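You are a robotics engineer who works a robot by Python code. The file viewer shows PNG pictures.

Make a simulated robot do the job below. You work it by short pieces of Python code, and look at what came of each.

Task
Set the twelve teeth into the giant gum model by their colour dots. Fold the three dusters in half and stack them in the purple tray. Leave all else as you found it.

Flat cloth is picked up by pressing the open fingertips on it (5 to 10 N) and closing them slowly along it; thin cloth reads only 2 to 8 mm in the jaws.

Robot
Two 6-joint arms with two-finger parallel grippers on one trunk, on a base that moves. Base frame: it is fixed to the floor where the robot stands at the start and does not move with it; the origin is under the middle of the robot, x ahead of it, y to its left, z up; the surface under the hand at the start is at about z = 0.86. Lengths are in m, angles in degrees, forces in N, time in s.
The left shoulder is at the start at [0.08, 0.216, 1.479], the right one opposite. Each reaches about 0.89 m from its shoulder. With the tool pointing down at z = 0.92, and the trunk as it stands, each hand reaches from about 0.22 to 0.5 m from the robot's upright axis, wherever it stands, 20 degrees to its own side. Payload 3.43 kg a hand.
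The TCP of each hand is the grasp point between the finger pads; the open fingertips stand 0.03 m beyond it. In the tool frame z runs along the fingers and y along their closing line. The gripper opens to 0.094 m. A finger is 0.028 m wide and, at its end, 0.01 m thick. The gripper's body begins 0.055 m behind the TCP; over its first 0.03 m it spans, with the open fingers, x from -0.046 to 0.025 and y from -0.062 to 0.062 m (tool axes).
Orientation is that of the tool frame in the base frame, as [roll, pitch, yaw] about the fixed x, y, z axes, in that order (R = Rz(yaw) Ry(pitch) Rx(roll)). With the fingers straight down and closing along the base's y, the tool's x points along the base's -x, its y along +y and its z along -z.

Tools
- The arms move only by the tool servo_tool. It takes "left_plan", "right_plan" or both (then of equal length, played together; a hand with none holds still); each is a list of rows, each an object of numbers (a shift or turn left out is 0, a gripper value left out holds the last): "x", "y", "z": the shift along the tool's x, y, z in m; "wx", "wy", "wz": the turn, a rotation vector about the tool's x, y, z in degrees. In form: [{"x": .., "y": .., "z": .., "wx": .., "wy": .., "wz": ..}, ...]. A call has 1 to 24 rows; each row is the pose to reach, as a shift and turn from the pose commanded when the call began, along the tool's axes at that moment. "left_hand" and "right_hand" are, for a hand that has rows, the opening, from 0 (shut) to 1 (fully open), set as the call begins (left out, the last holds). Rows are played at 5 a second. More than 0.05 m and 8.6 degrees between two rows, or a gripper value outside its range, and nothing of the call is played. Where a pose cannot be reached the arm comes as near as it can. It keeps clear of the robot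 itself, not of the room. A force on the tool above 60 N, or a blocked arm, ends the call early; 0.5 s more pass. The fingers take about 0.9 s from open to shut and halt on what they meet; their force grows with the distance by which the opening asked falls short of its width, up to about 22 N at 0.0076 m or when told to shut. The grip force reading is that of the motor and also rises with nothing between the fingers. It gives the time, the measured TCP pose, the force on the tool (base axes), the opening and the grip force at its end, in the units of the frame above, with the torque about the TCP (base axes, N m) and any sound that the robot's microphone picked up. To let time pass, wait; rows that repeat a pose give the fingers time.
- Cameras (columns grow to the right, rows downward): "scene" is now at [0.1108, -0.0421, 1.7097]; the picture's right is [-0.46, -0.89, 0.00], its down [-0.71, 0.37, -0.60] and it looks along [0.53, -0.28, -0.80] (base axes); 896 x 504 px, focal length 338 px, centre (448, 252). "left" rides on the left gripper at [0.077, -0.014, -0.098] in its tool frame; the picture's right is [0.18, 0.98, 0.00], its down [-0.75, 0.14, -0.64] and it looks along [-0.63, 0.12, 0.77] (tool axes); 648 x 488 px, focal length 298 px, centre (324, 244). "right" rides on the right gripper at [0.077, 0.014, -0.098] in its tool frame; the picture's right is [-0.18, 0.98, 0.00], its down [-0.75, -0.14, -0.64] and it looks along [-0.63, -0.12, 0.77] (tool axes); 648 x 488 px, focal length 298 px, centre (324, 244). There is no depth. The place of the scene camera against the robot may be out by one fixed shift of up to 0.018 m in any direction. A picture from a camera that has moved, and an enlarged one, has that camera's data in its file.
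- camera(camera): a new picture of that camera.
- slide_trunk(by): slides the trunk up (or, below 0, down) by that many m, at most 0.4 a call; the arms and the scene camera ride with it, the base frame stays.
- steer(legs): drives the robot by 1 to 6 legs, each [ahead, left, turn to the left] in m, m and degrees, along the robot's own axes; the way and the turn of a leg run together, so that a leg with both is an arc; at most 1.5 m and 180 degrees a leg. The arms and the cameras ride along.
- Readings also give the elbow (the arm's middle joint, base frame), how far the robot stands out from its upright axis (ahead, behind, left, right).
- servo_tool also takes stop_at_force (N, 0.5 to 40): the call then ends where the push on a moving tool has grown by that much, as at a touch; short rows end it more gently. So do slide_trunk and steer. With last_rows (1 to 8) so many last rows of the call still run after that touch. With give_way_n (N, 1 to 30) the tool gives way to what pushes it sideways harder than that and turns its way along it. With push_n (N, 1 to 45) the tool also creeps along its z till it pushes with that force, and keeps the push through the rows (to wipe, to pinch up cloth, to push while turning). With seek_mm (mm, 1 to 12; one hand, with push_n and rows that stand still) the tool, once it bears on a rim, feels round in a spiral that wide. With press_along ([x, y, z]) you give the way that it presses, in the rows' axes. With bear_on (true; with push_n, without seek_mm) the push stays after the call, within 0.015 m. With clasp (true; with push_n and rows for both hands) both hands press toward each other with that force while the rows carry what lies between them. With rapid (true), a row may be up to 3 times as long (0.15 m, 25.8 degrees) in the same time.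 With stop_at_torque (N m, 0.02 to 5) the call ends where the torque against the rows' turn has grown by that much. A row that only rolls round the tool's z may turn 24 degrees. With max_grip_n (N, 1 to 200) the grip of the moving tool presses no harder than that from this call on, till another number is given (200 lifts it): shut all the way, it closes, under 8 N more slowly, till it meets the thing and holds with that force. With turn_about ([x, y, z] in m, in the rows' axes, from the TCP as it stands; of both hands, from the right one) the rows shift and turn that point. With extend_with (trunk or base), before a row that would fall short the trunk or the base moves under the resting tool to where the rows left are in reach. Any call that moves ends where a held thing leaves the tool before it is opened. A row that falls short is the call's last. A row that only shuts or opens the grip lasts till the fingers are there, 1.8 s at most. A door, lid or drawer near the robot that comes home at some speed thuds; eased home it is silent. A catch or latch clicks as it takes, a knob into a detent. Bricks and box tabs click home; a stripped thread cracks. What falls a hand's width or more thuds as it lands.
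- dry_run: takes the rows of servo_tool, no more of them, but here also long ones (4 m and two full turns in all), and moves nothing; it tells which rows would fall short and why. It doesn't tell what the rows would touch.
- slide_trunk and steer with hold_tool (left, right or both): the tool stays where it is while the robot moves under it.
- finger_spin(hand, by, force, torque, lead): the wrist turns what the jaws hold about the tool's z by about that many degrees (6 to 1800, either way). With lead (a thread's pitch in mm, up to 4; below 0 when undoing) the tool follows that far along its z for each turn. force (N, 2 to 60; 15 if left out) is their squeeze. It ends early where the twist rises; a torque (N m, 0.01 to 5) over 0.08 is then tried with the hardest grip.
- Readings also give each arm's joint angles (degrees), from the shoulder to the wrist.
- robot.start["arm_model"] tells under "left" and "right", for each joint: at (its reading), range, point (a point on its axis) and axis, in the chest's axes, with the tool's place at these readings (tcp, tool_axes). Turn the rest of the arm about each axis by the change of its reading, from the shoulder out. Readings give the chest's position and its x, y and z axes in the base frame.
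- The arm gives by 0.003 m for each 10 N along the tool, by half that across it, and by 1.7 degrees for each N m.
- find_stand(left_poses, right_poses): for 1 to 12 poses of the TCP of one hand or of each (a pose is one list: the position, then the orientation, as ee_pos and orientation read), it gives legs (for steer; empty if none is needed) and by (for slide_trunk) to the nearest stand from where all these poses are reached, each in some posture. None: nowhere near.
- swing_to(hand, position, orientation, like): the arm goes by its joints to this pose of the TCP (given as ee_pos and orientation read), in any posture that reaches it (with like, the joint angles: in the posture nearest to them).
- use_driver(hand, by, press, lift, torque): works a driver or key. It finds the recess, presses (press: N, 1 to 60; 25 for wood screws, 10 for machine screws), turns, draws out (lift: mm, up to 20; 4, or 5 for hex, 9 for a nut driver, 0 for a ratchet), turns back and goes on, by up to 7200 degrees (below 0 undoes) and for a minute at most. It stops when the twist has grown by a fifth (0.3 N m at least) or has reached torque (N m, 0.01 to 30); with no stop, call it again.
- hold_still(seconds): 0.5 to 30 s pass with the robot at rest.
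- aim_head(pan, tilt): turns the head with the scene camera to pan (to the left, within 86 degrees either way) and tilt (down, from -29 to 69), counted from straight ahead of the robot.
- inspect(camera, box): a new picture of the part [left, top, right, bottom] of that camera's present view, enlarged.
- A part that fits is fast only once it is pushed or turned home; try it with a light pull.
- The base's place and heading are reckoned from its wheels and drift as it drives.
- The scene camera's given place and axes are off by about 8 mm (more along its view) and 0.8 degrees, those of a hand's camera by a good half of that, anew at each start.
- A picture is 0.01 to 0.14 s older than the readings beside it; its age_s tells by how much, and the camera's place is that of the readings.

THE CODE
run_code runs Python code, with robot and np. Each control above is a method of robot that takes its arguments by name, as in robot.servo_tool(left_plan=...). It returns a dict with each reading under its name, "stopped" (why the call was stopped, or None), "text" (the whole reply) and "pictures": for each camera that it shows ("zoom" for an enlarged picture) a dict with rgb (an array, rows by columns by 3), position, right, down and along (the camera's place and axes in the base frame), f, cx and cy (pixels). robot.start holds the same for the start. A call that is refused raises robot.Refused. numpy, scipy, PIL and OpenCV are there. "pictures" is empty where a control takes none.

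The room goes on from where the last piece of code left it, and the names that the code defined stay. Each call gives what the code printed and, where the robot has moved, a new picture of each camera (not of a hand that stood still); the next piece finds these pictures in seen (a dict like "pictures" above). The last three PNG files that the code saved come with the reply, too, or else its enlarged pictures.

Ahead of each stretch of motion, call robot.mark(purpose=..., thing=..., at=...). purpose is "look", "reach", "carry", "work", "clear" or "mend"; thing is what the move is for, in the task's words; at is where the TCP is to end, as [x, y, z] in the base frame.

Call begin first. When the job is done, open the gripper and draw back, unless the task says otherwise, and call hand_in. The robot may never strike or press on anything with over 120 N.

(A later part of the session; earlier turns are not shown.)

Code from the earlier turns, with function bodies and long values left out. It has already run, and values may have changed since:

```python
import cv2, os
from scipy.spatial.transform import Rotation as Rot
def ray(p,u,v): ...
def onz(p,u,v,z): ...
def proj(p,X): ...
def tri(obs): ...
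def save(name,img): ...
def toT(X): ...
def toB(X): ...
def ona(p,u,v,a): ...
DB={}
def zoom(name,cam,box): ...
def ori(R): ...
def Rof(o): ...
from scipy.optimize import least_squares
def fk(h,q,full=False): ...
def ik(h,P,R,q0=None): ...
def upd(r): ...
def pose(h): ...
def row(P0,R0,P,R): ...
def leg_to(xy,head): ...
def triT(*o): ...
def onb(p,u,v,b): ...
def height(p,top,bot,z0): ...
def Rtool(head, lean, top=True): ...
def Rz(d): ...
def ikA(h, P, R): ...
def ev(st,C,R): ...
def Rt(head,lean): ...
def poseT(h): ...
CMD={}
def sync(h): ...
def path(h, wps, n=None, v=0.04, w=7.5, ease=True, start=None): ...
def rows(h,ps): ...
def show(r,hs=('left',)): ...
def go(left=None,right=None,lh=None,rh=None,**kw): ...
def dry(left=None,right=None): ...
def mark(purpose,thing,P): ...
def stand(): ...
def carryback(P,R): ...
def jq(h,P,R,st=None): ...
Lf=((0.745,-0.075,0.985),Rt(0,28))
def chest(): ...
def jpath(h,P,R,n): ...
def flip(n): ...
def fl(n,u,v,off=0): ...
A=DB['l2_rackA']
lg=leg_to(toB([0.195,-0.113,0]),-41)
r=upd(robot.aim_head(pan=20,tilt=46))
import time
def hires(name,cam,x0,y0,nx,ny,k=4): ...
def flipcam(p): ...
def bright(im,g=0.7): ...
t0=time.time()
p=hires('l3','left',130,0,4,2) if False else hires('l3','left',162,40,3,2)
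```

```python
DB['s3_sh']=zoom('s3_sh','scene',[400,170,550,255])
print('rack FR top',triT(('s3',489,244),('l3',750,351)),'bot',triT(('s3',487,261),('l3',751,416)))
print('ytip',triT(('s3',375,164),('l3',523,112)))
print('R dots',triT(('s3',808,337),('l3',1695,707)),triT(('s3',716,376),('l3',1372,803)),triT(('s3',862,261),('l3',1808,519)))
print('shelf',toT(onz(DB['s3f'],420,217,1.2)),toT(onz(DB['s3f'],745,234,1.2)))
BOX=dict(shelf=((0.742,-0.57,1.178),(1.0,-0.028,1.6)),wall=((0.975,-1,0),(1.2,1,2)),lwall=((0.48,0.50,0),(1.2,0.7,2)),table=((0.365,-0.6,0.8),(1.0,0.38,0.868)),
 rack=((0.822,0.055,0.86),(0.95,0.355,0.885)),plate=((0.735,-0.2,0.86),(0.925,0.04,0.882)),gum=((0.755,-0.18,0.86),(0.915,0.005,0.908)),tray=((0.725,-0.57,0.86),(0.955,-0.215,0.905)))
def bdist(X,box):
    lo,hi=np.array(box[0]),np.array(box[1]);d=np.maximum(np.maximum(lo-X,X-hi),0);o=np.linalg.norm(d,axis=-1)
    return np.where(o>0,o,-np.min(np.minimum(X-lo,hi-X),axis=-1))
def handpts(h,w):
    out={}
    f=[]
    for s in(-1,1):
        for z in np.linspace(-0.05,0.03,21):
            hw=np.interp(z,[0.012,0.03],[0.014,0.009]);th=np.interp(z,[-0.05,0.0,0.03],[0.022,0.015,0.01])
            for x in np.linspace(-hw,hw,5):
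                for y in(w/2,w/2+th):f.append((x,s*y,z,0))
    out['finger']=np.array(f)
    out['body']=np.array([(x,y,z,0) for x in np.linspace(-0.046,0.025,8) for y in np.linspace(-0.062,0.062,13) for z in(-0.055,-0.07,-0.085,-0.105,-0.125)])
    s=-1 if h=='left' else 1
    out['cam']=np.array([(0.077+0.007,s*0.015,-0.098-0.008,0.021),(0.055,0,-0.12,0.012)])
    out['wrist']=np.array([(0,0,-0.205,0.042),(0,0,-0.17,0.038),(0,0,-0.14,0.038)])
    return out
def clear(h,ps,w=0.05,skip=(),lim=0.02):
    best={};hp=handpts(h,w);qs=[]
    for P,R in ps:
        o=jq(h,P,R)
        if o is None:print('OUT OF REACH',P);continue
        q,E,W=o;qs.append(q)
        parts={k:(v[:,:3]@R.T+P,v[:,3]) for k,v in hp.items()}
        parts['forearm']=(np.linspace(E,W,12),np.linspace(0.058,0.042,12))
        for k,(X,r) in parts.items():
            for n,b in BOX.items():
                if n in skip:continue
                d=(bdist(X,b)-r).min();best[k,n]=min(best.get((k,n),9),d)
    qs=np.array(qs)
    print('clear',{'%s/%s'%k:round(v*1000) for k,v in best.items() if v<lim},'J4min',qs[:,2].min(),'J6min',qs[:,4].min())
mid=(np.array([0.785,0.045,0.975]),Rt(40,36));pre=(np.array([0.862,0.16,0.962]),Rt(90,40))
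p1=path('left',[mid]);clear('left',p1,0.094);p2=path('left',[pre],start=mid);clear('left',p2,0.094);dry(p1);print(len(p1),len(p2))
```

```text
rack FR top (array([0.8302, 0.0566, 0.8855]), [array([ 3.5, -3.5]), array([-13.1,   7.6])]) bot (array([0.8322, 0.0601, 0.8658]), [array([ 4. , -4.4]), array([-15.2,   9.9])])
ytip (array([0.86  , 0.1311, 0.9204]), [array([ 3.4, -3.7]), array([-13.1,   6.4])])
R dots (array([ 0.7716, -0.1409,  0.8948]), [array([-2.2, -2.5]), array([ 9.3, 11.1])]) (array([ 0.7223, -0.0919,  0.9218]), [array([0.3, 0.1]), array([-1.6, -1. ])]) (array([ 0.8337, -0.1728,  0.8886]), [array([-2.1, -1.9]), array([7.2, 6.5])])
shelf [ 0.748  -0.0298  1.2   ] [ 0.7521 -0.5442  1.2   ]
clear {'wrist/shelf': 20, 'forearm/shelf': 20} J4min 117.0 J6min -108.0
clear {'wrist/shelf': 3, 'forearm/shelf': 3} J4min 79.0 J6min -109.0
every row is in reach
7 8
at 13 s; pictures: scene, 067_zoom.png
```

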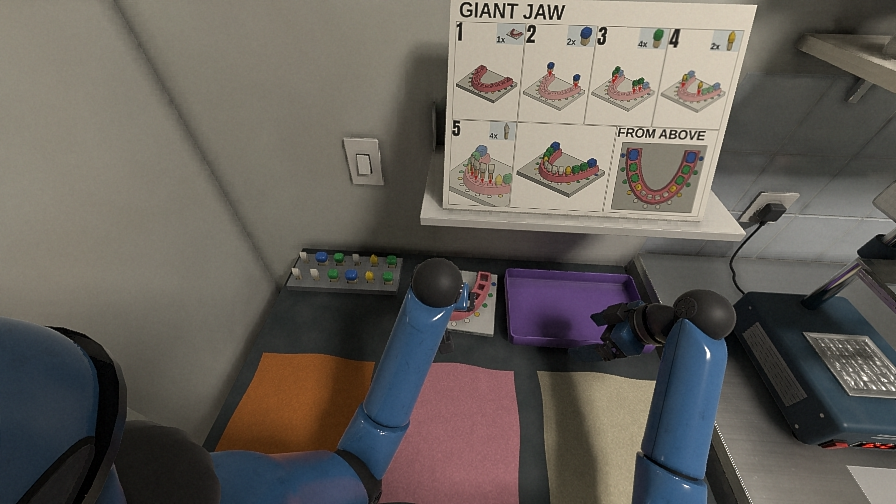

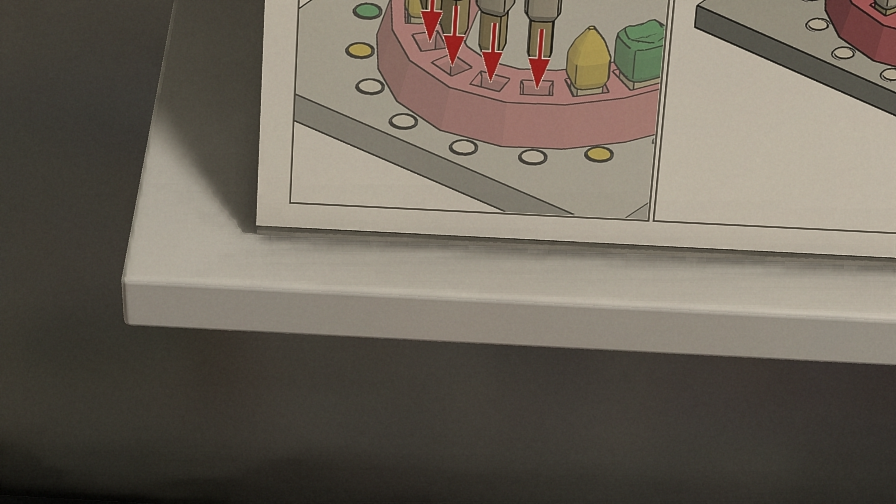

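```python
mid=(np.array([0.785,0.06,0.965]),Rt(40,42));pre=(np.array([0.862,0.16,0.958]),Rt(90,40))
p1=path('left',[mid]);clear('left',p1,0.094,lim=0.03);p2=path('left',[pre],start=mid);clear('left',p2,0.094,lim=0.03)
mark('reach','blue molar',pre[0])
go(p1)
hires('l4','left',0,60,4,2)
save('a.png',bright(cv2.resize(DB['l4']['rgb'],None,fx=.75,fy=.75,interpolation=cv2.INTER_AREA)))
```

```text
clear {} J4min 117.0 J6min -107.0
clear {'wrist/shelf': 20, 'forearm/shelf': 20} J4min 78.0 J6min -109.0
t 14.4 stopped None
left T [0.7846 0.0606 0.9653] err [-0.4  0.6  0.3] [ 0.19 -0.11 -0.03] F [ 0.3 -1.4 -2.2] w 0.0938 gf 0.0 q [-1.0, 7.6, 0.0, 117.4, -34.1, -96.8, 43.1]
["left joints allow a turn about the tool's z of: [210.0, -120.0]"]
at 14 s; pictures: scene, left, a.png
```

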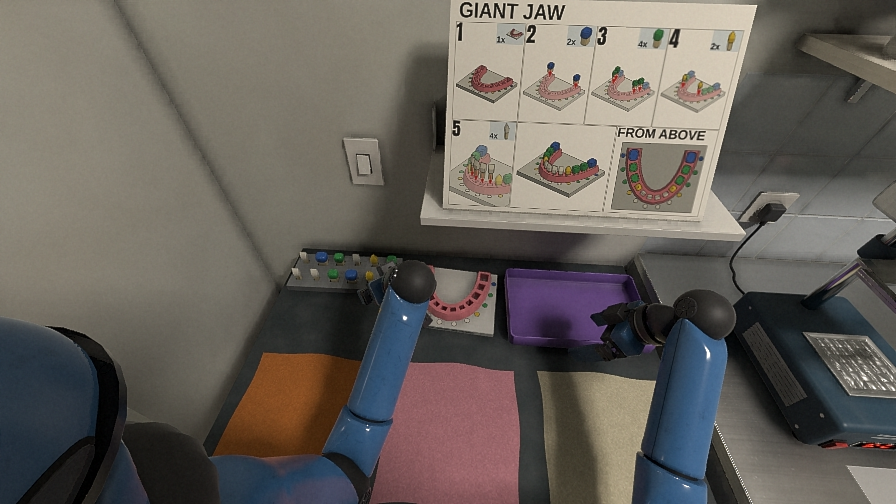

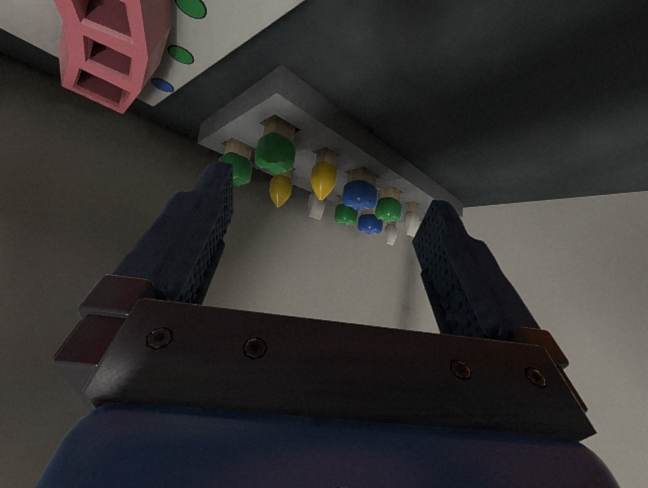

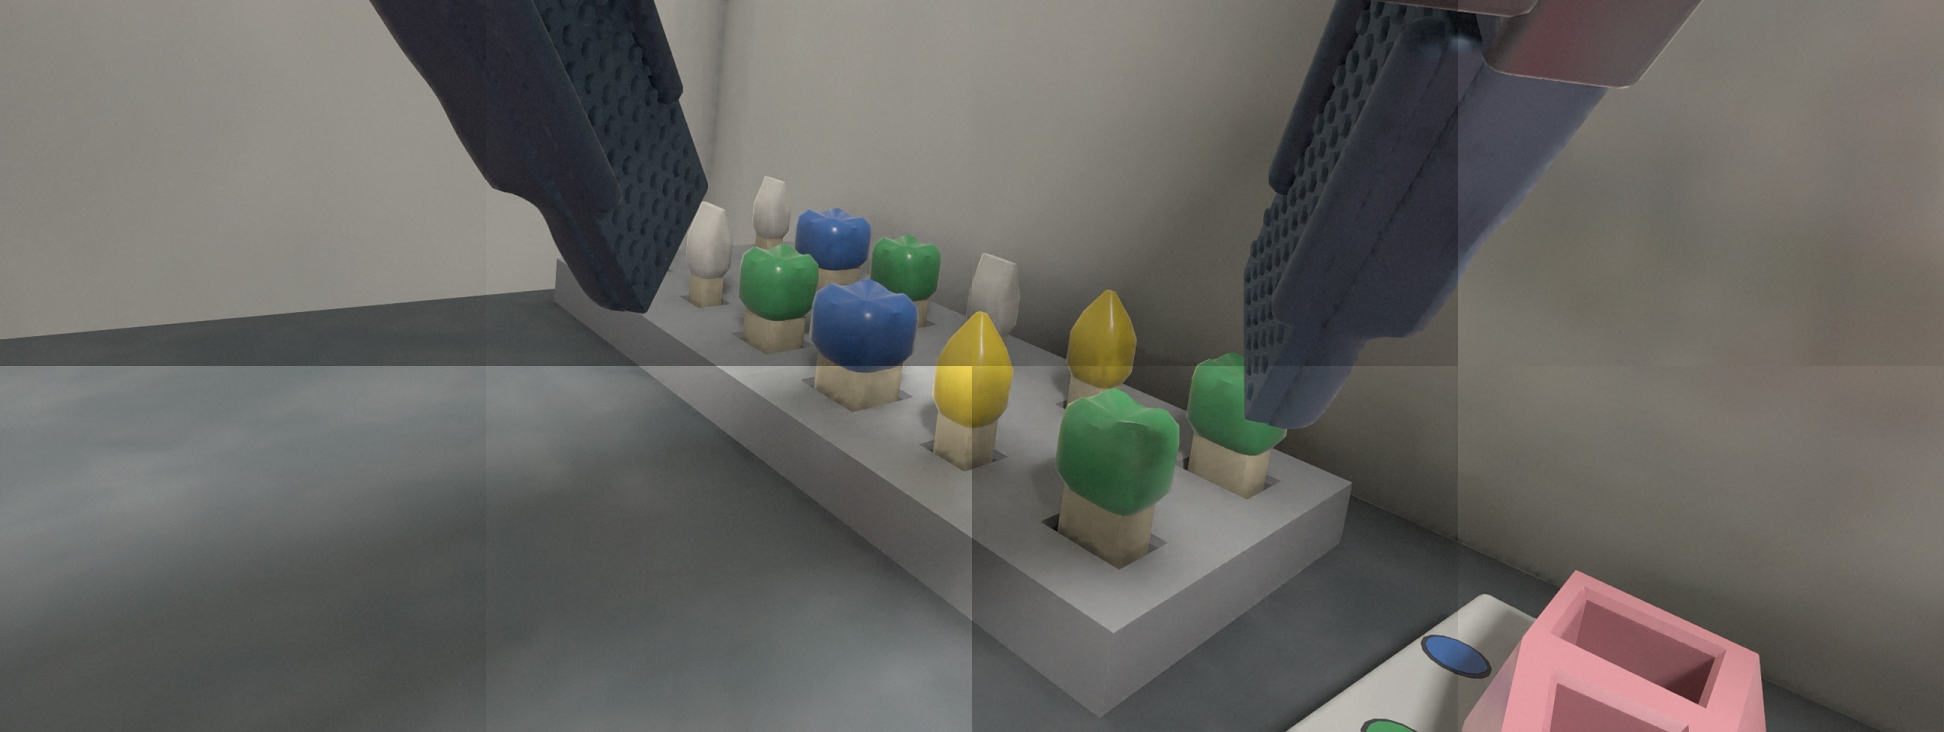

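```python
hires('l4g','left',40,0,2,1)
go(p2,lh=0.45)
hires('l5','left',162,0,2,2)
hires('s5','scene',400,255,1,1,k=7) if False else zoom('s5','scene',[385,255,535,340])
save('a.png',bright(DB['l4g']['rgb']));save('b.png',bright(DB['l5']['rgb']));save('c.png',bright(DB['s5']['rgb']))
```

```text
t 16.5 stopped None
left T [0.862  0.1607 0.9589] err [-0.   0.7  0.9] [-0.    0.15  0.23] F [ 0.5 -0.9 -1.6] w 0.0422 gf 0.0 q [10.2, 32.9, 0.0, 78.4, -42.7, -109.3, 79.4]
["left joints allow a turn about the tool's z of: [250.0, -90.0]"]
at 16 s; pictures: scene, left, a.png, b.png, c.png
```

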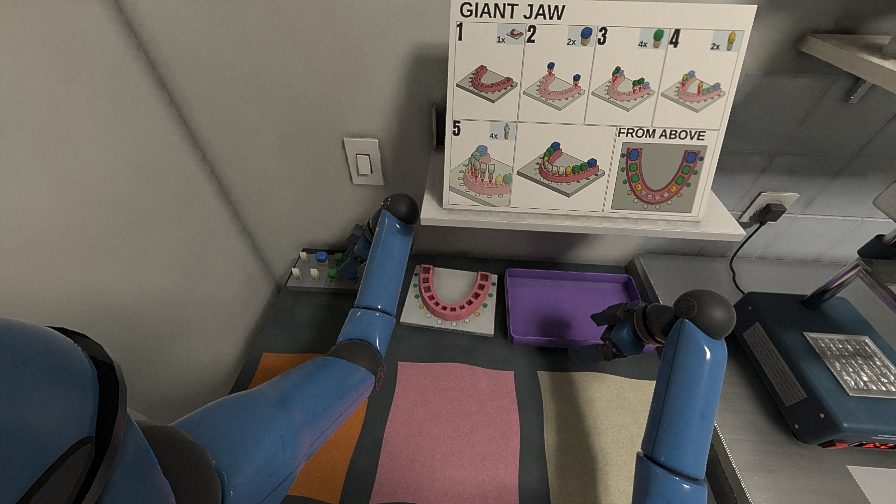

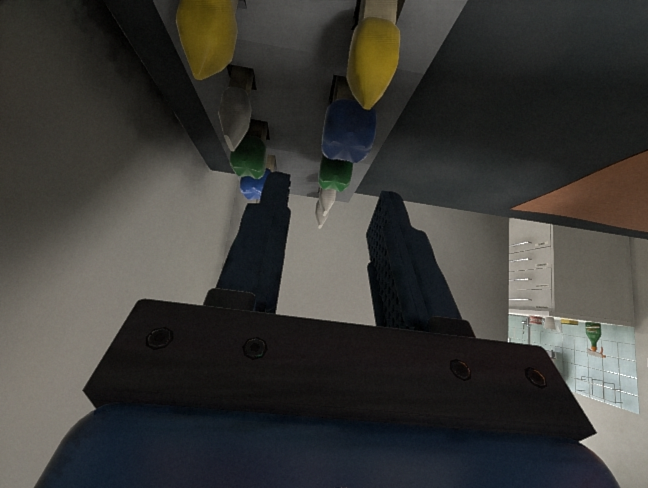

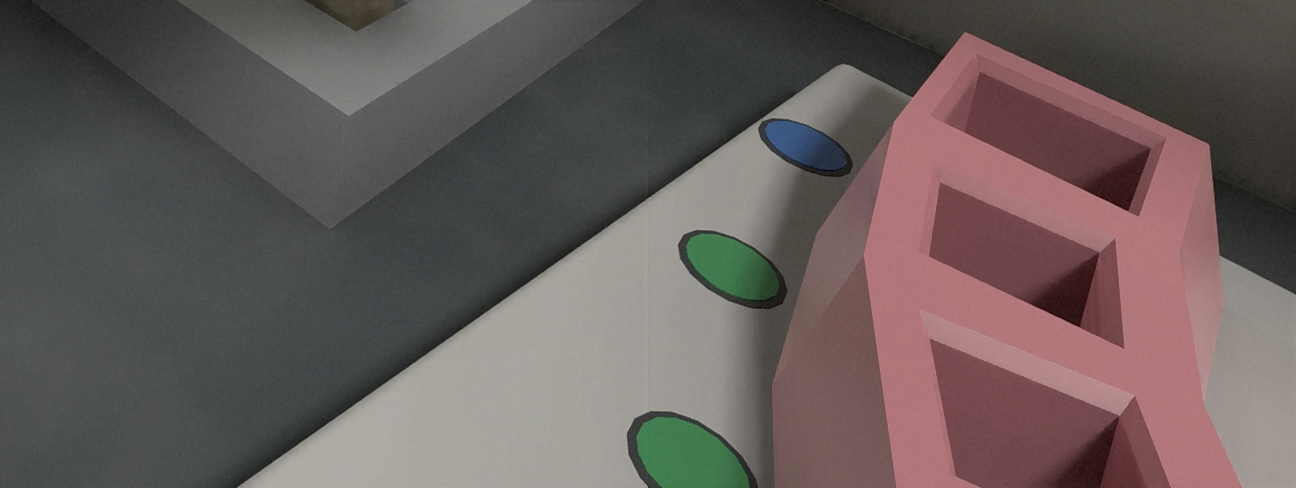

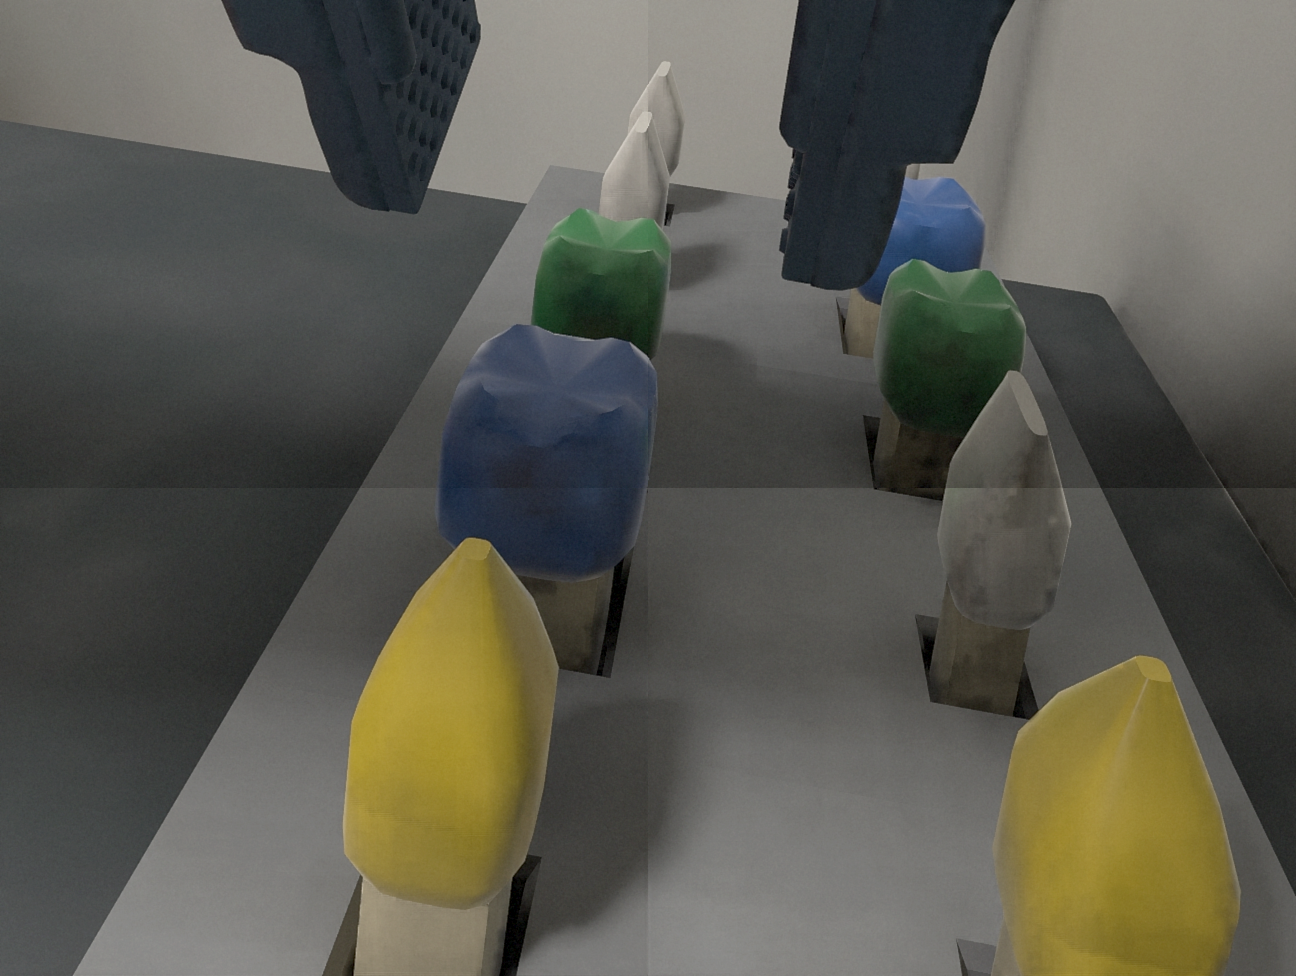

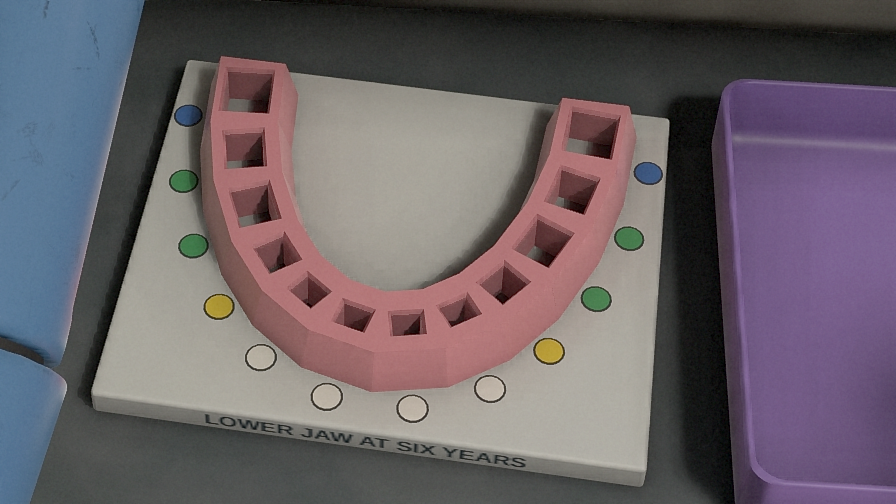

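```python
def camT(p):
    return toT(p['position']),np.stack([toT(p['right']),toT(p['down']),toT(p['along'])],1)
def orth(R):
    U,_,V=np.linalg.svd(R);return U@V
CAL=dict(left=np.zeros(6),right=np.zeros(6),scene=np.zeros(6))
DB['s5']['cam']='scene';DB['s3_sh']['cam']='scene'
def camC(p,cal=None,dv=None):
    o,R=camT(p);R=orth(R);c=(cal or CAL)[p['cam']]
    o=o+R@c[:3];R=R@Rot.from_rotvec(c[3:]).as_matrix()
    if dv is None:dv=p.get('dv')
    if dv is not None:o=o+dv[:3];R=Rot.from_rotvec(dv[3:]).as_matrix()@R
    return o,R
def prj(p,X,cal=None,dv=None):
    o,R=camC(p,cal,dv);Y=(np.asarray(X,float)-o)@R
    return np.stack([p['cx']+p['f']*Y[...,0]/Y[...,2],p['cy']+p['f']*Y[...,1]/Y[...,2]],-1)
def rayT(p,u,v):
    o,R=camC(p);return o,R@np.array([(u-p['cx'])/p['f'],(v-p['cy'])/p['f'],1])
def atz(p,u,v,z):
    o,d=rayT(p,u,v);return o+d*(z-o[2])/d[2]
def tri2(obs):
    A=np.zeros((3,3));b=np.zeros(3)
    for n,(u,v) in obs.items():
        o,d=rayT(DB[n],u,v);d/=np.linalg.norm(d);M=np.eye(3)-np.outer(d,d);A+=M;b+=M@o
    return np.linalg.solve(A,b)
q=lambda u,v:(u/.75,v/.75)
OBS=dict(
 Yf=dict(l3=(523,113),l4=q(981,313),l5=(475,547),s3=(375,165),r3=(88,140)),
 Yb=dict(l4=q(1110,292),l5=(1151,669),s3=(393,100),r3=(188,118)),
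 W3r=dict(l3=(539,35),l4=q(1016,262),l5=(1038,433),s3=(335,98)),W3l=dict(l3=(486,32),l4=q(982,254),l5=(1015,374),s3=(311,97)),
 rFRt=dict(l3=(750,351),l4=q(1113,632),l4g=(349,115),s3=(489,244)),rFRb=dict(l3=(751,416),l4=q(1100,717),l4g=(330,228),s3=(487,261)),
 rBRt=dict(l4=q(1352,483),s3=(511,113)),rFLt=dict(l4=q(556,260),l5=(550,166),s3=(45,222)),
 hB=dict(l3=(455,220),l4=q(912,396),l5=(610,677)),hY=dict(l3=(597,246),l4=q(1006,457)),
 hYl=dict(l3=(487,264),l4=q(921,447)),hBl=dict(l3=(288,241),l4=q(802,385)),hGl=dict(l3=(131,212),l4=q(731,335)),
 dL6=dict(l3=(1018,272),l4g=(805,147),s5=(188,116)),dL5=dict(l3=(978,343),l4g=(732,269),s5=(183,181)),
 dL4=dict(l3=(956,429),s5=(193,246)),dL3=dict(l3=(966,530),s5=(218,306)),dL2=dict(l3=(1023,638),s5=(261,357)),dL1=dict(l3=(1158,745),s5=(326,396)),
 dR1=dict(l3=(1372,803),s5=(412,408),r3=(84,382)),dR2=dict(l3=(1566,777),s5=(490,389),r3=(162,390)),dR3=dict(l3=(1695,707),s5=(549,351),r3=(258,385)),dR4=dict(l3=(1774,614),s5=(596,299)),dR5=dict(l3=(1808,519),s5=(629,238)),
 gLo=dict(l3=(1092,186),l4g=(965,32),s5=(220,57),r3=(327,182)),gLi=dict(l3=(1191,204),l4g=(1210,144),s5=(286,64),r3=(361,190)),
 gRi=dict(l3=(1649,288),s5=(561,98),r3=(537,228)),gRo=dict(s5=(630,106),r3=(591,240)),
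 L6a=dict(l3=(1097,201),l4g=(976,54)),L6b=dict(l3=(1176,213),l4g=(1166,137)),L6c=dict(l3=(1151,248),l4g=(1138,215)),L6d=dict(l3=(1063,235),l4g=(931,116)),
 L5a=dict(l3=(1066,256),l4g=(936,166)),L5b=dict(l3=(1137,262),l4g=(1116,238)),L5c=dict(l3=(1125,304),l4g=(1124,348)),L5d=dict(l3=(1049,297),l4g=(919,250)),
 L4a=dict(l3=(1045,323),l4g=(920,311)),L4b=dict(l3=(1124,321),l4g=(1135,395)))
VIEW=dict(l3='v3',l4='v4',l4g='v4',l5='v5')
FING=[('l3',0.0938,1,'n',(862,336)),('l5',0.0422,1,'n',(418,213)),('l3',0.0938,1,'f',(945,165)),('l5',0.0422,1,'f',(481,30)),('l3',0.0938,-1,'n',(1662,480)),('l5',0.0422,-1,'n',(782,277)),('l4',0.0938,1,'n',q(646,312)),('l4',0.0938,1,'f',q(708,187)),('l4',0.0938,-1,'n',q(1246,417))]
def BA(verbose=True):
    names=list(OBS);vs=sorted(set(VIEW.values()));X0=np.array([tri2(OBS[n]) for n in names])
    def un(x):
        cal=dict(left=x[:6],right=x[6:12],scene=x[12:18]);dv={v:x[22+6*i:28+6*i] for i,v in enumerate(vs)}
        return cal,x[18:22],dv,x[22+6*len(vs):].reshape(-1,3)
    def f(x,det=False):
        cal,fg,dv,X=un(x);r=[];D={}
        cams={n:camC(DB[n],cal,dv.get(VIEW.get(n),np.zeros(6))) for n in set(k for o in OBS.values() for k in o)}
        for i,n in enumerate(names):
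            for k,uv in OBS[n].items():
                o,R=cams[k];Y=(X[i]-o)@R;p=DB[k];e=np.array([p['cx'],p['cy']])+p['f']*Y[:2]/Y[2]-uv;r+=list(e/1.2);D[n,k]=e
        for k,w,s,t,uv in FING:
            P,R=DB[k]['tcp'];pt=np.array([fg[0] if t=='n' else fg[1],s*(w/2+fg[3]),fg[2]]);e=prj(DB[k],P+R@pt,cal,np.zeros(6))-uv;r+=list(e/3);D['fing%d%s'%(s,t),k]=e
        for c,(a,b) in dict(left=(.004,.008),right=(.004,.008),scene=(.012,.014)).items():r+=list(cal[c][:3]/a)+list(cal[c][3:]/b)
        for v in vs:r+=list(dv[v][:3]/.0004)+list(dv[v][3:]/.0008)
        r+=[(fg[0]+fg[1])/.001,(fg[2]-.03)/.001,fg[3]/.001]
        return D if det else np.array(r)
    x0=np.r_[CAL['left'],CAL['right'],CAL['scene'],[.009,-.009,.03,0],np.zeros(6*len(vs)),X0.ravel()]
    s=least_squares(f,x0,loss='soft_l1',f_scale=2,x_scale=1e-3)
    cal,fg,dv,X=un(s.x);CAL.update(cal)
    for n,v in VIEW.items():DB[n]['dv']=dv[v]
    D=f(s.x,True);C=np.linalg.inv(s.jac.T@s.jac);sd=np.sqrt(np.diag(C))
    print({c:(np.round(v[:3]*1000,1),np.round(np.degrees(v[3:]),2)) for c,v in cal.items()},'sd left',np.round(sd[:3]*1000,1),'fing',fg)
    print({v:np.round(np.r_[d[:3]*1000,np.degrees(d[3:])],2) for v,d in dv.items()})
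    print('rms',np.sqrt(np.mean(np.square(list(D.values())))),{k:np.round(e,1) for k,e in D.items() if np.abs(e).max()>2.5})
    return dict(zip(names,X))
PT=BA()
for n,x in PT.items():print(n,x)
```

```text
{'left': (array([2.6, 4.9, 0. ]), array([ 0.08,  0.06, -0.34])), 'right': (array([5.3, 2.4, 5.1]), array([-0.45,  0.05,  0.07])), 'scene': (array([-1.6, -0.3,  7.4]), array([ 0.13,  0.49, -0.84]))} sd left [0.5 0.8 0.7] fing [ 0.0139 -0.0138  0.0297  0.001 ]
{'v3': array([-0.31, -0.01,  0.03, -0.01, -0.  ,  0.01]), 'v4': array([ 0.32,  0.07,  0.06,  0.02,  0.01, -0.02]), 'v5': array([-0.07, -0.06, -0.05, -0.01, -0.01,  0.01])}
rms 1.0207398073263834 {('rFRb', 'l3'): array([ 2.7, -0.1]), ('hB', 'l3'): array([ 0.1, -2.8]), ('L6a', 'l3'): array([-0.3, -4.3]), ('L6b', 'l3'): array([-0.2, -4.9]), ('fing1n', 'l3'): array([-2.8,  1.4]), ('fing1f', 'l5'): array([2. , 3.6]), ('fing-1n', 'l3'): array([-2.9, -2.5]), ('fing-1n', 'l5'): array([ 5.8, -0.7]), ('fing1f', 'l4'): array([ 1.1, -3.8])}
Yf [0.8604 0.1259 0.9164]
Yb [0.9158 0.128  0.9165]
W3r [0.9136 0.1658 0.9154]
W3l [0.914  0.1829 0.9138]
rFRt [0.8325 0.0527 0.881 ]
rFRb [0.8342 0.054  0.8619]
rBRt [0.9464 0.0594 0.8788]
rFLt [0.8231 0.3336 0.8783]
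hB [0.8703 0.1603 0.8782]
hY [0.8695 0.1187 0.8776]
hYl [0.8698 0.1527 0.8658]
hBl [0.8537 0.1941 0.8725]
hGl [0.8498 0.2347 0.8759]
dL6 [0.895  0.0139 0.8757]
dL5 [0.8594 0.0102 0.8751]
dL4 [0.8257 0.0007 0.8753]
dL3 [ 0.7974 -0.0141  0.8746]
dL2 [ 0.7743 -0.0347  0.8749]
dL1 [ 0.7596 -0.0627  0.8742]
dR1 [ 0.7562 -0.097   0.8758]
dR2 [ 0.7685 -0.1266  0.8756]
dR3 [ 0.7889 -0.1493  0.8753]
dR4 [ 0.8168 -0.168   0.8748]
dR5 [ 0.8496 -0.1816  0.8745]
gLo [0.9153 0.0015 0.8948]
gLi [ 0.9142 -0.0274  0.8946]
gRi [ 0.9073 -0.1497  0.8949]
gRo [ 0.9056 -0.1795  0.895 ]
L6a [ 0.9142 -0.0006  0.8925]
L6b [ 0.9149 -0.023   0.8925]
L6c [ 0.8882 -0.0237  0.8931]
L6d [ 0.8823 -0.0024  0.8957]
L5a [ 0.8777 -0.0049  0.892 ]
L5b [ 0.8785 -0.0228  0.8939]
L5c [ 0.8556 -0.0268  0.8949]
L5d [ 0.8556 -0.0087  0.8931]
L4a [ 0.8455 -0.0116  0.8928]
L4b [ 0.849  -0.0286  0.8948]
at 16 s; pictures: none, as the robot has not moved
```

```python
for k in['hYl','hBl','L6a','L6b','L6c','L6d','L5a','L5b','L5c','L5d','L4a','L4b']:OBS.pop(k)
def rect(p,z,a0,a1,b0,b1,res=1e-4):
    aa=a1-(np.arange(round((a1-a0)/res))+.5)*res;bb=b1-(np.arange(round((b1-b0)/res))+.5)*res
    A,B=np.meshgrid(aa,bb,indexing='ij');uv=prj(p,np.stack([A,B,np.full_like(A,z)],-1)).astype(np.float32)-.5
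    return cv2.remap(p['rgb'],uv[...,0],uv[...,1],cv2.INTER_CUBIC)
def dotfit(p,X,r=0.0058):
    # centre of a ringed dot on its plane, from the dark ring
    im=rect(p,X[2],X[0]-.01,X[0]+.01,X[1]-.01,X[1]+.01).astype(np.float32).max(2);im=cv2.GaussianBlur(im,(0,0),1.2)
    c=np.array([100.,100.])
    for it in range(3):
        P=[]
        for t in np.linspace(0,2*np.pi,48,endpoint=False):
            rr=np.arange(r*1e4-18,r*1e4+14,.5);xy=c+np.outer(rr,[np.cos(t),np.sin(t)])
            v=cv2.remap(im,(xy[:,0]-.5).astype(np.float32)[None],(xy[:,1]-.5).astype(np.float32)[None],cv2.INTER_LINEAR)[0]
            P.append(xy[np.argmax(np.gradient(v)*(np.arange(len(v))>=np.argmin(v)))])
        P=np.array(P);s=least_squares(lambda x:np.linalg.norm(P-x[:2],axis=1)-x[2],[*c,r*1e4],loss='cauchy',f_scale=.7);c=s.x[:2]
    Xn=np.array([X[0]+.01-c[1]*1e-4,X[1]+.01-c[0]*1e-4,X[2]])
    return Xn,s.x[2]/10,np.median(np.abs(s.fun))/10
for n in [k for k in OBS if k[0]=='d']:
    for v in list(OBS[n]):
        X0=atz(DB[v],*OBS[n][v],0.875);X,rad,e=dotfit(DB[v],X0);uv=prj(DB[v],X)
        print(n,v,np.round(uv-OBS[n][v],1),round(rad,2),round(e,2))
        if v!='r3' and e<.15:OBS[n][v]=tuple(uv)
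PT=BA()
print({k:v for k,v in PT.items() if k[0] in'dg'})
save('a.png',bright(rect(DB['l3'],0.895,0.755,0.925,-0.19,0.01,1.25e-4)));save('b.png',bright(rect(DB['s5'],0.895,0.755,0.925,-0.19,0.01,1.25e-4)))
```

```text
dL6 l3 [4.  0.5] 6.61 0.12
dL6 l4g [-0.3 -0.5] 6.52 0.06
dL6 s5 [ 0.4 -0.3] 6.44 0.04
dL5 l3 [1.1 0.6] 6.48 0.04
dL5 l4g [-0.2 -1.1] 6.48 0.03
dL5 s5 [0.7 0.3] 6.42 0.03
dL4 l3 [1.2 0.8] 6.45 0.05
dL4 s5 [0.5 0. ] 6.42 0.03
dL3 l3 [1.1 1.1] 6.46 0.05
dL3 s5 [1.1 0.8] 6.44 0.03
dL2 l3 [ 0.9 -0. ] 6.44 0.04
dL2 s5 [-0.1  0.6] 6.43 0.03
dL1 l3 [0.5 0. ] 6.44 0.03
dL1 s5 [0.8 0.8] 6.43 0.03
dR1 l3 [-0.  -1.1] 6.44 0.04
dR1 s5 [0.5 0.7] 6.42 0.03
dR1 r3 [1.3 0.7] 6.36 0.45
dR2 l3 [ 0.4 -0.3] 6.45 0.05
dR2 s5 [ 0. -0.] 6.42 0.04
dR2 r3 [0.9 0.4] 6.71 0.18
dR3 l3 [ 0.1 -0.4] 6.46 0.03
dR3 s5 [0.1 0.3] 6.44 0.04
dR3 r3 [0.1 0.3] 6.57 0.12
dR4 l3 [-0.1  0.1] 6.47 0.03
dR4 s5 [0.3 0.1] 6.44 0.05
dR5 l3 [-0.3 -0.4] 6.49 0.05
dR5 s5 [0.2 0.7] 6.44 0.04
{'left': (array([ 2.6,  4.6, -0.2]), array([-0.  ,  0.05, -0.33])), 'right': (array([5.6, 2.1, 4.7]), array([-0.51,  0.02,  0.11])), 'scene': (array([-2.4, -1. ,  7.1]), array([ 0.09,  0.54, -0.87]))} sd left [0.5 0.8 0.7] fing [ 0.0139 -0.0138  0.0296  0.0011]
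{'v3': array([-0.22, -0.01,  0.09, -0.  ,  0.  ,  0.  ]), 'v4': array([ 0.21,  0.07,  0.05,  0.02,  0.  , -0.01]), 'v5': array([-0.06, -0.06, -0.1 , -0.01, -0.01,  0.01])}
rms 0.9627696206875627 {('rFRb', 'l3'): array([3.3, 0.4]), ('fing1n', 'l3'): array([-2.6,  1.4]), ('fing1f', 'l5'): array([1.9, 3.6]), ('fing-1n', 'l3'): array([-2.9, -2.4]), ('fing-1n', 'l5'): array([ 6.1, -0.7]), ('fing1f', 'l4'): array([ 1.1, -3.9])}
{'dL6': array([0.8969, 0.0142, 0.8746]), 'dL5': array([0.8597, 0.0102, 0.8749]), 'dL4': array([0.8262, 0.0008, 0.8747]), 'dL3': array([ 0.797 , -0.0144,  0.8748]), 'dL2': array([ 0.7744, -0.0347,  0.8749]), 'dL1': array([ 0.7586, -0.063 ,  0.8754]), 'dR1': array([ 0.7563, -0.097 ,  0.8759]), 'dR2': array([ 0.7685, -0.1267,  0.8757]), 'dR3': array([ 0.7889, -0.1494,  0.8753]), 'dR4': array([ 0.8172, -0.1682,  0.8745]), 'dR5': array([ 0.8496, -0.1816,  0.8745]), 'gLo': array([0.9154, 0.0014, 0.8947]), 'gLi': array([ 0.9142, -0.0275,  0.8946]), 'gRi': array([ 0.9075, -0.1498,  0.8947]), 'gRo': array([ 0.9059, -0.1795,  0.8949])}
at 16 s; pictures: a.png, b.png
```

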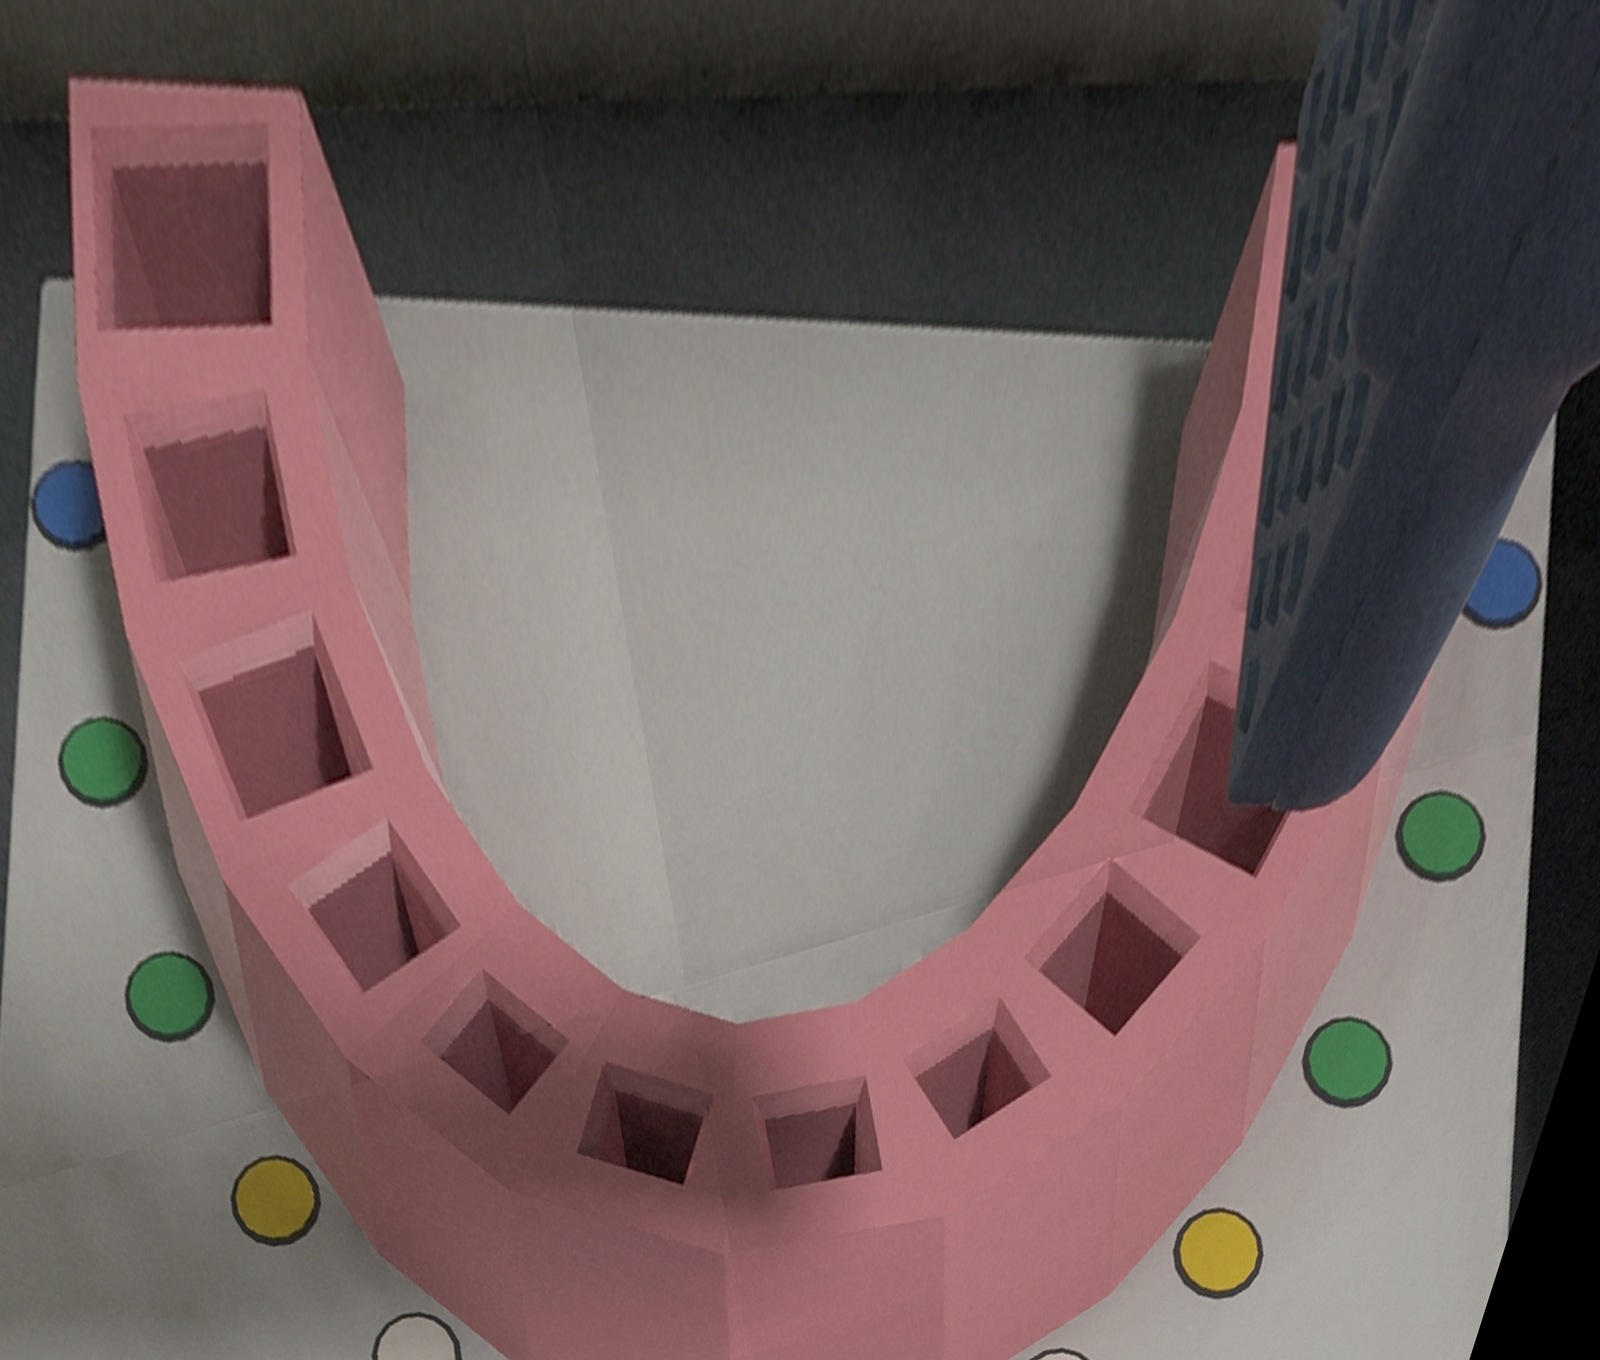

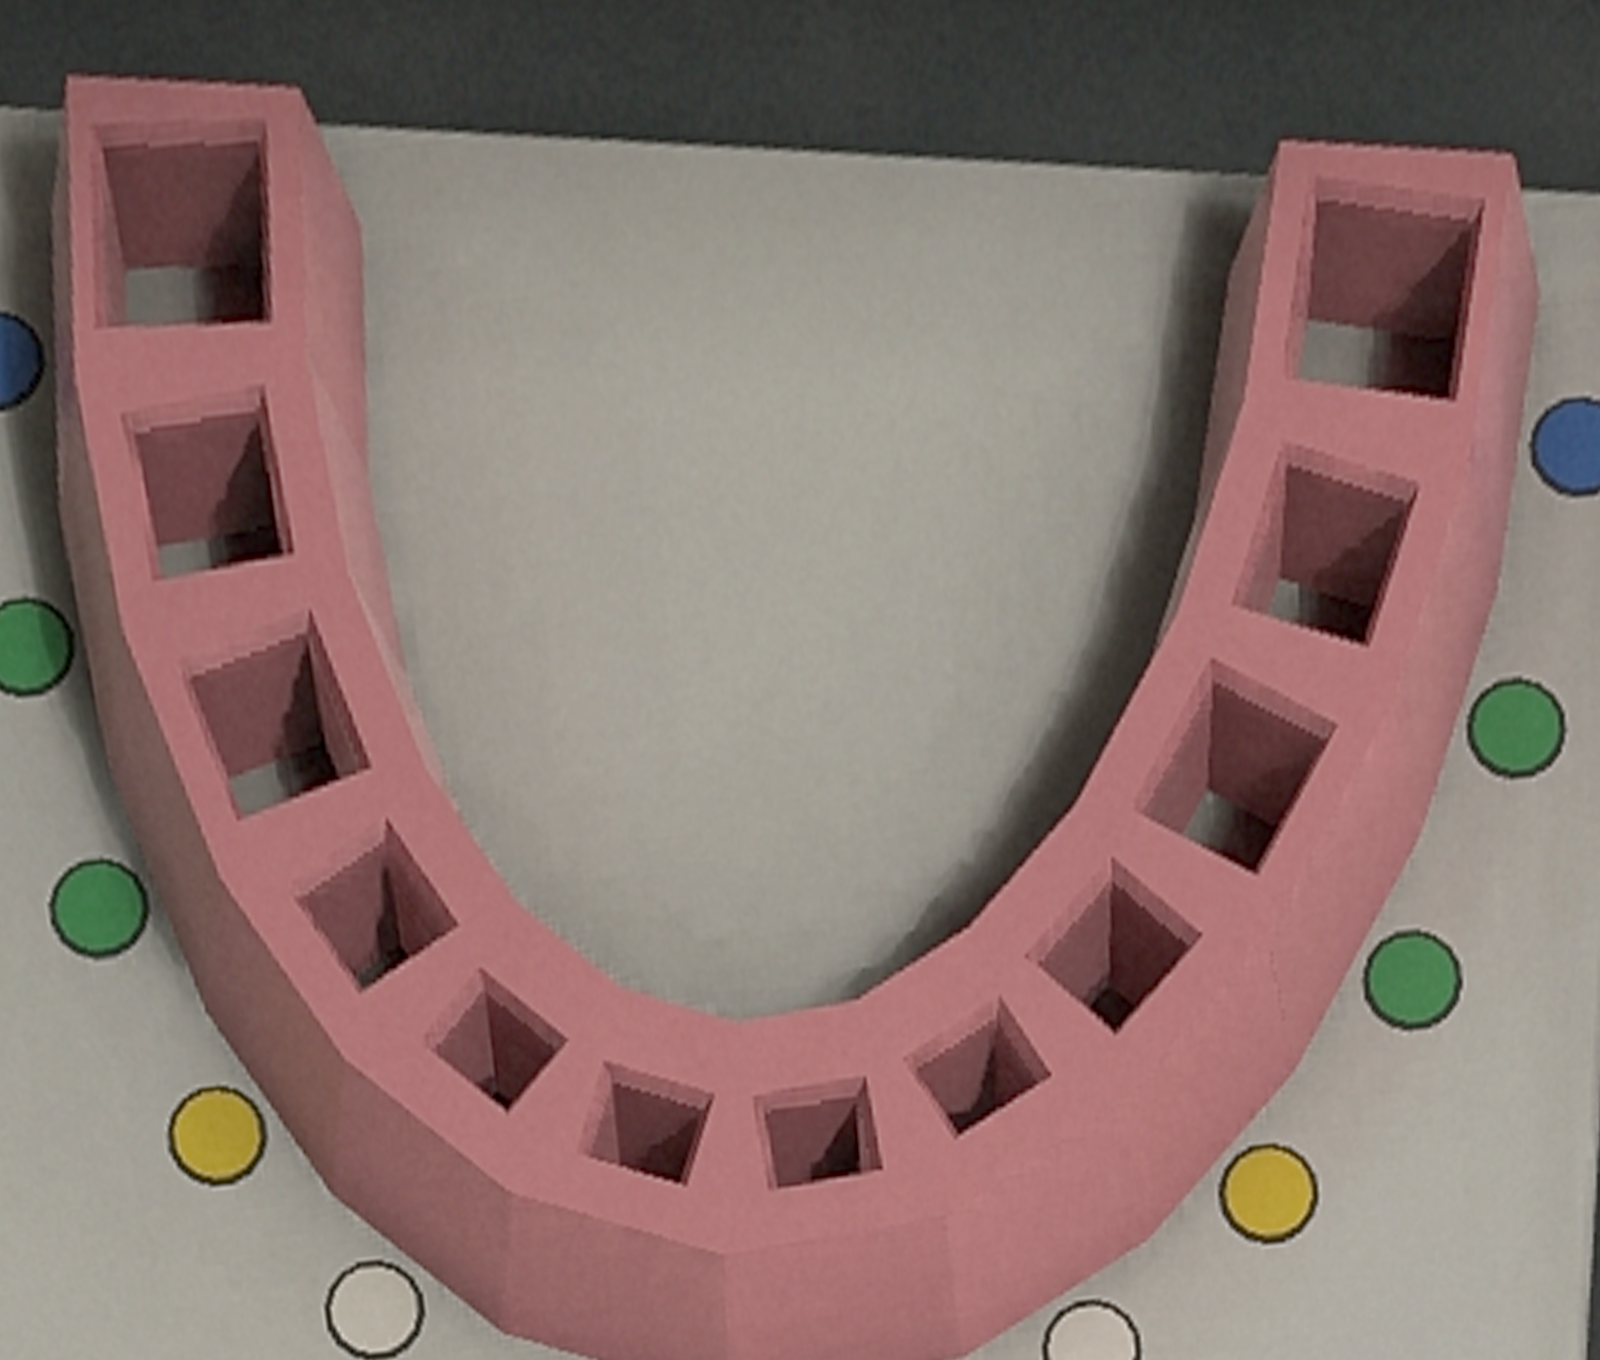

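```python
SC=dict(L6=[(91,127),(267,121),(272,324),(97,330)],L5=[(123,414),(265,389),(295,554),(157,581)],L4=[(181,663),(313,612),(371,769),(241,820)],L3=[(291,887),(388,819),(459,924),(363,991)],
L2=[(424,1041),(484,969),(568,1041),(509,1112)],L1=[(578,1153),(605,1063),(714,1094),(686,1185)],R1=[(866,1077),(883,1169),(771,1189),(753,1096)],R2=[(1001,997),(1051,1076),(956,1138),(904,1059)],
R3=[(1112,857),(1201,934),(1115,1034),(1026,958)],R4=[(1212,659),(1338,723),(1257,873),(1134,810)],R5=[(1284,443),(1420,483),(1368,646),(1232,604)],R6=[(1309,176),(1485,197),(1456,401),(1284,378)])
ZG=0.895;SK={}
for n,c in SC.items():
    c=np.array([(0.925-v*1.25e-4,0.01-u*1.25e-4) for u,v in c]);m=(c[0]+c[1]-c[2]-c[3])/2;nn=(c[0]+c[3]-c[1]-c[2])/2
    d=m+np.array([nn[1],-nn[0]]);SK[n]=dict(c=c.mean(0),h=np.degrees(np.arctan2(d[1],d[0])),m=np.linalg.norm(m),n=np.linalg.norm(nn))
    print(n,SK[n]['c'],round(SK[n]['h'],1),round(SK[n]['m']*1000,1),round(SK[n]['n']*1000,1))
def upright(p,c,z0,z1,hw=0.025,res=2e-4):
    o,_=camC(p);d=np.array(c[:2])-o[:2];d/=np.linalg.norm(d);r=np.array([d[1],-d[0]])
    s=(np.arange(round(2*hw/res))+.5)*res-hw;zz=z1-(np.arange(round((z1-z0)/res))+.5)*res;Zz,S=np.meshgrid(zz,s,indexing='ij')
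    uv=prj(p,np.stack([c[0]+r[0]*S,c[1]+r[1]*S,Zz],-1)).astype(np.float32)-.5
    return cv2.remap(p['rgb'],uv[...,0],uv[...,1],cv2.INTER_CUBIC),r
def ticks(im,z0,z1,res,label):
    im=np.ascontiguousarray(bright(im));H,W=im.shape[:2]
    for k in range(-4,5):
        x=int(W/2+k*0.005/res);cv2.line(im,(x,0),(x,H if k==0 else 12),(255,0,0),1)
    for z in np.arange(np.ceil(z0*200)/200,z1,0.005):
        y=int((z1-z)/res);cv2.line(im,(0,y),(10,y),(255,0,0),1)
        if round(z*1000)%10==0:cv2.putText(im,'%d'%round(z*1000),(12,y+4),0,.4,(255,255,0),1)
    cv2.putText(im,label,(W-70,25),0,.5,(255,255,255),1);return im
TP={}
for i,c in enumerate('WWGBYG'):TP['f%d'%i]=np.array([0.8604,0.1259])+(4-i)*np.array([-0.0016,0.0466])
for i,c in enumerate('WBGWYG'):TP['b%d'%i]=np.array([0.9158,0.1280])+(4-i)*np.array([-0.0016,0.0466])
def sheet(ts,vs,z0=0.87,z1=0.925):
    return np.vstack([np.hstack([ticks(upright(DB[v],TP[t],z0,z1)[0],z0,z1,2e-4,t+' '+v) for t in ts]) for v in vs])
hires('l3b','left',486,162,1,1);DB['l3b']['dv']=DB['l5']['dv'];DB.pop('l3b')
save('a.png',sheet(['f%d'%i for i in range(6)],['l3','l4','l5','s3']));save('b.png',sheet(['b%d'%i for i in range(6)],['l3','l4','l5','s3']))
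```

```text
L6 [ 0.8968 -0.0127] 1.7 25.4 22.0
L5 [ 0.8644 -0.0162] 10.7 21.1 17.8
L4 [ 0.8355 -0.0246] 20.9 21.0 17.6
L3 [ 0.8118 -0.0369] 34.7 15.8 14.7
L2 [ 0.7949 -0.052 ] 50.0 13.8 11.6
L1 [ 0.7845 -0.0707] 73.5 14.1 11.8
R1 [ 0.7834 -0.0923] -79.8 14.3 11.8
R2 [ 0.7916 -0.1123] -57.1 14.3 11.8
R3 [ 0.8068 -0.1292] -40.6 16.5 14.7
R4 [ 0.8292 -0.1444] -27.5 21.3 17.5
R5 [ 0.857  -0.1557] -17.3 21.3 17.8
R6 [ 0.889  -0.1629] -7.4 25.6 21.9
at 16 s; pictures: a.png, b.png
```

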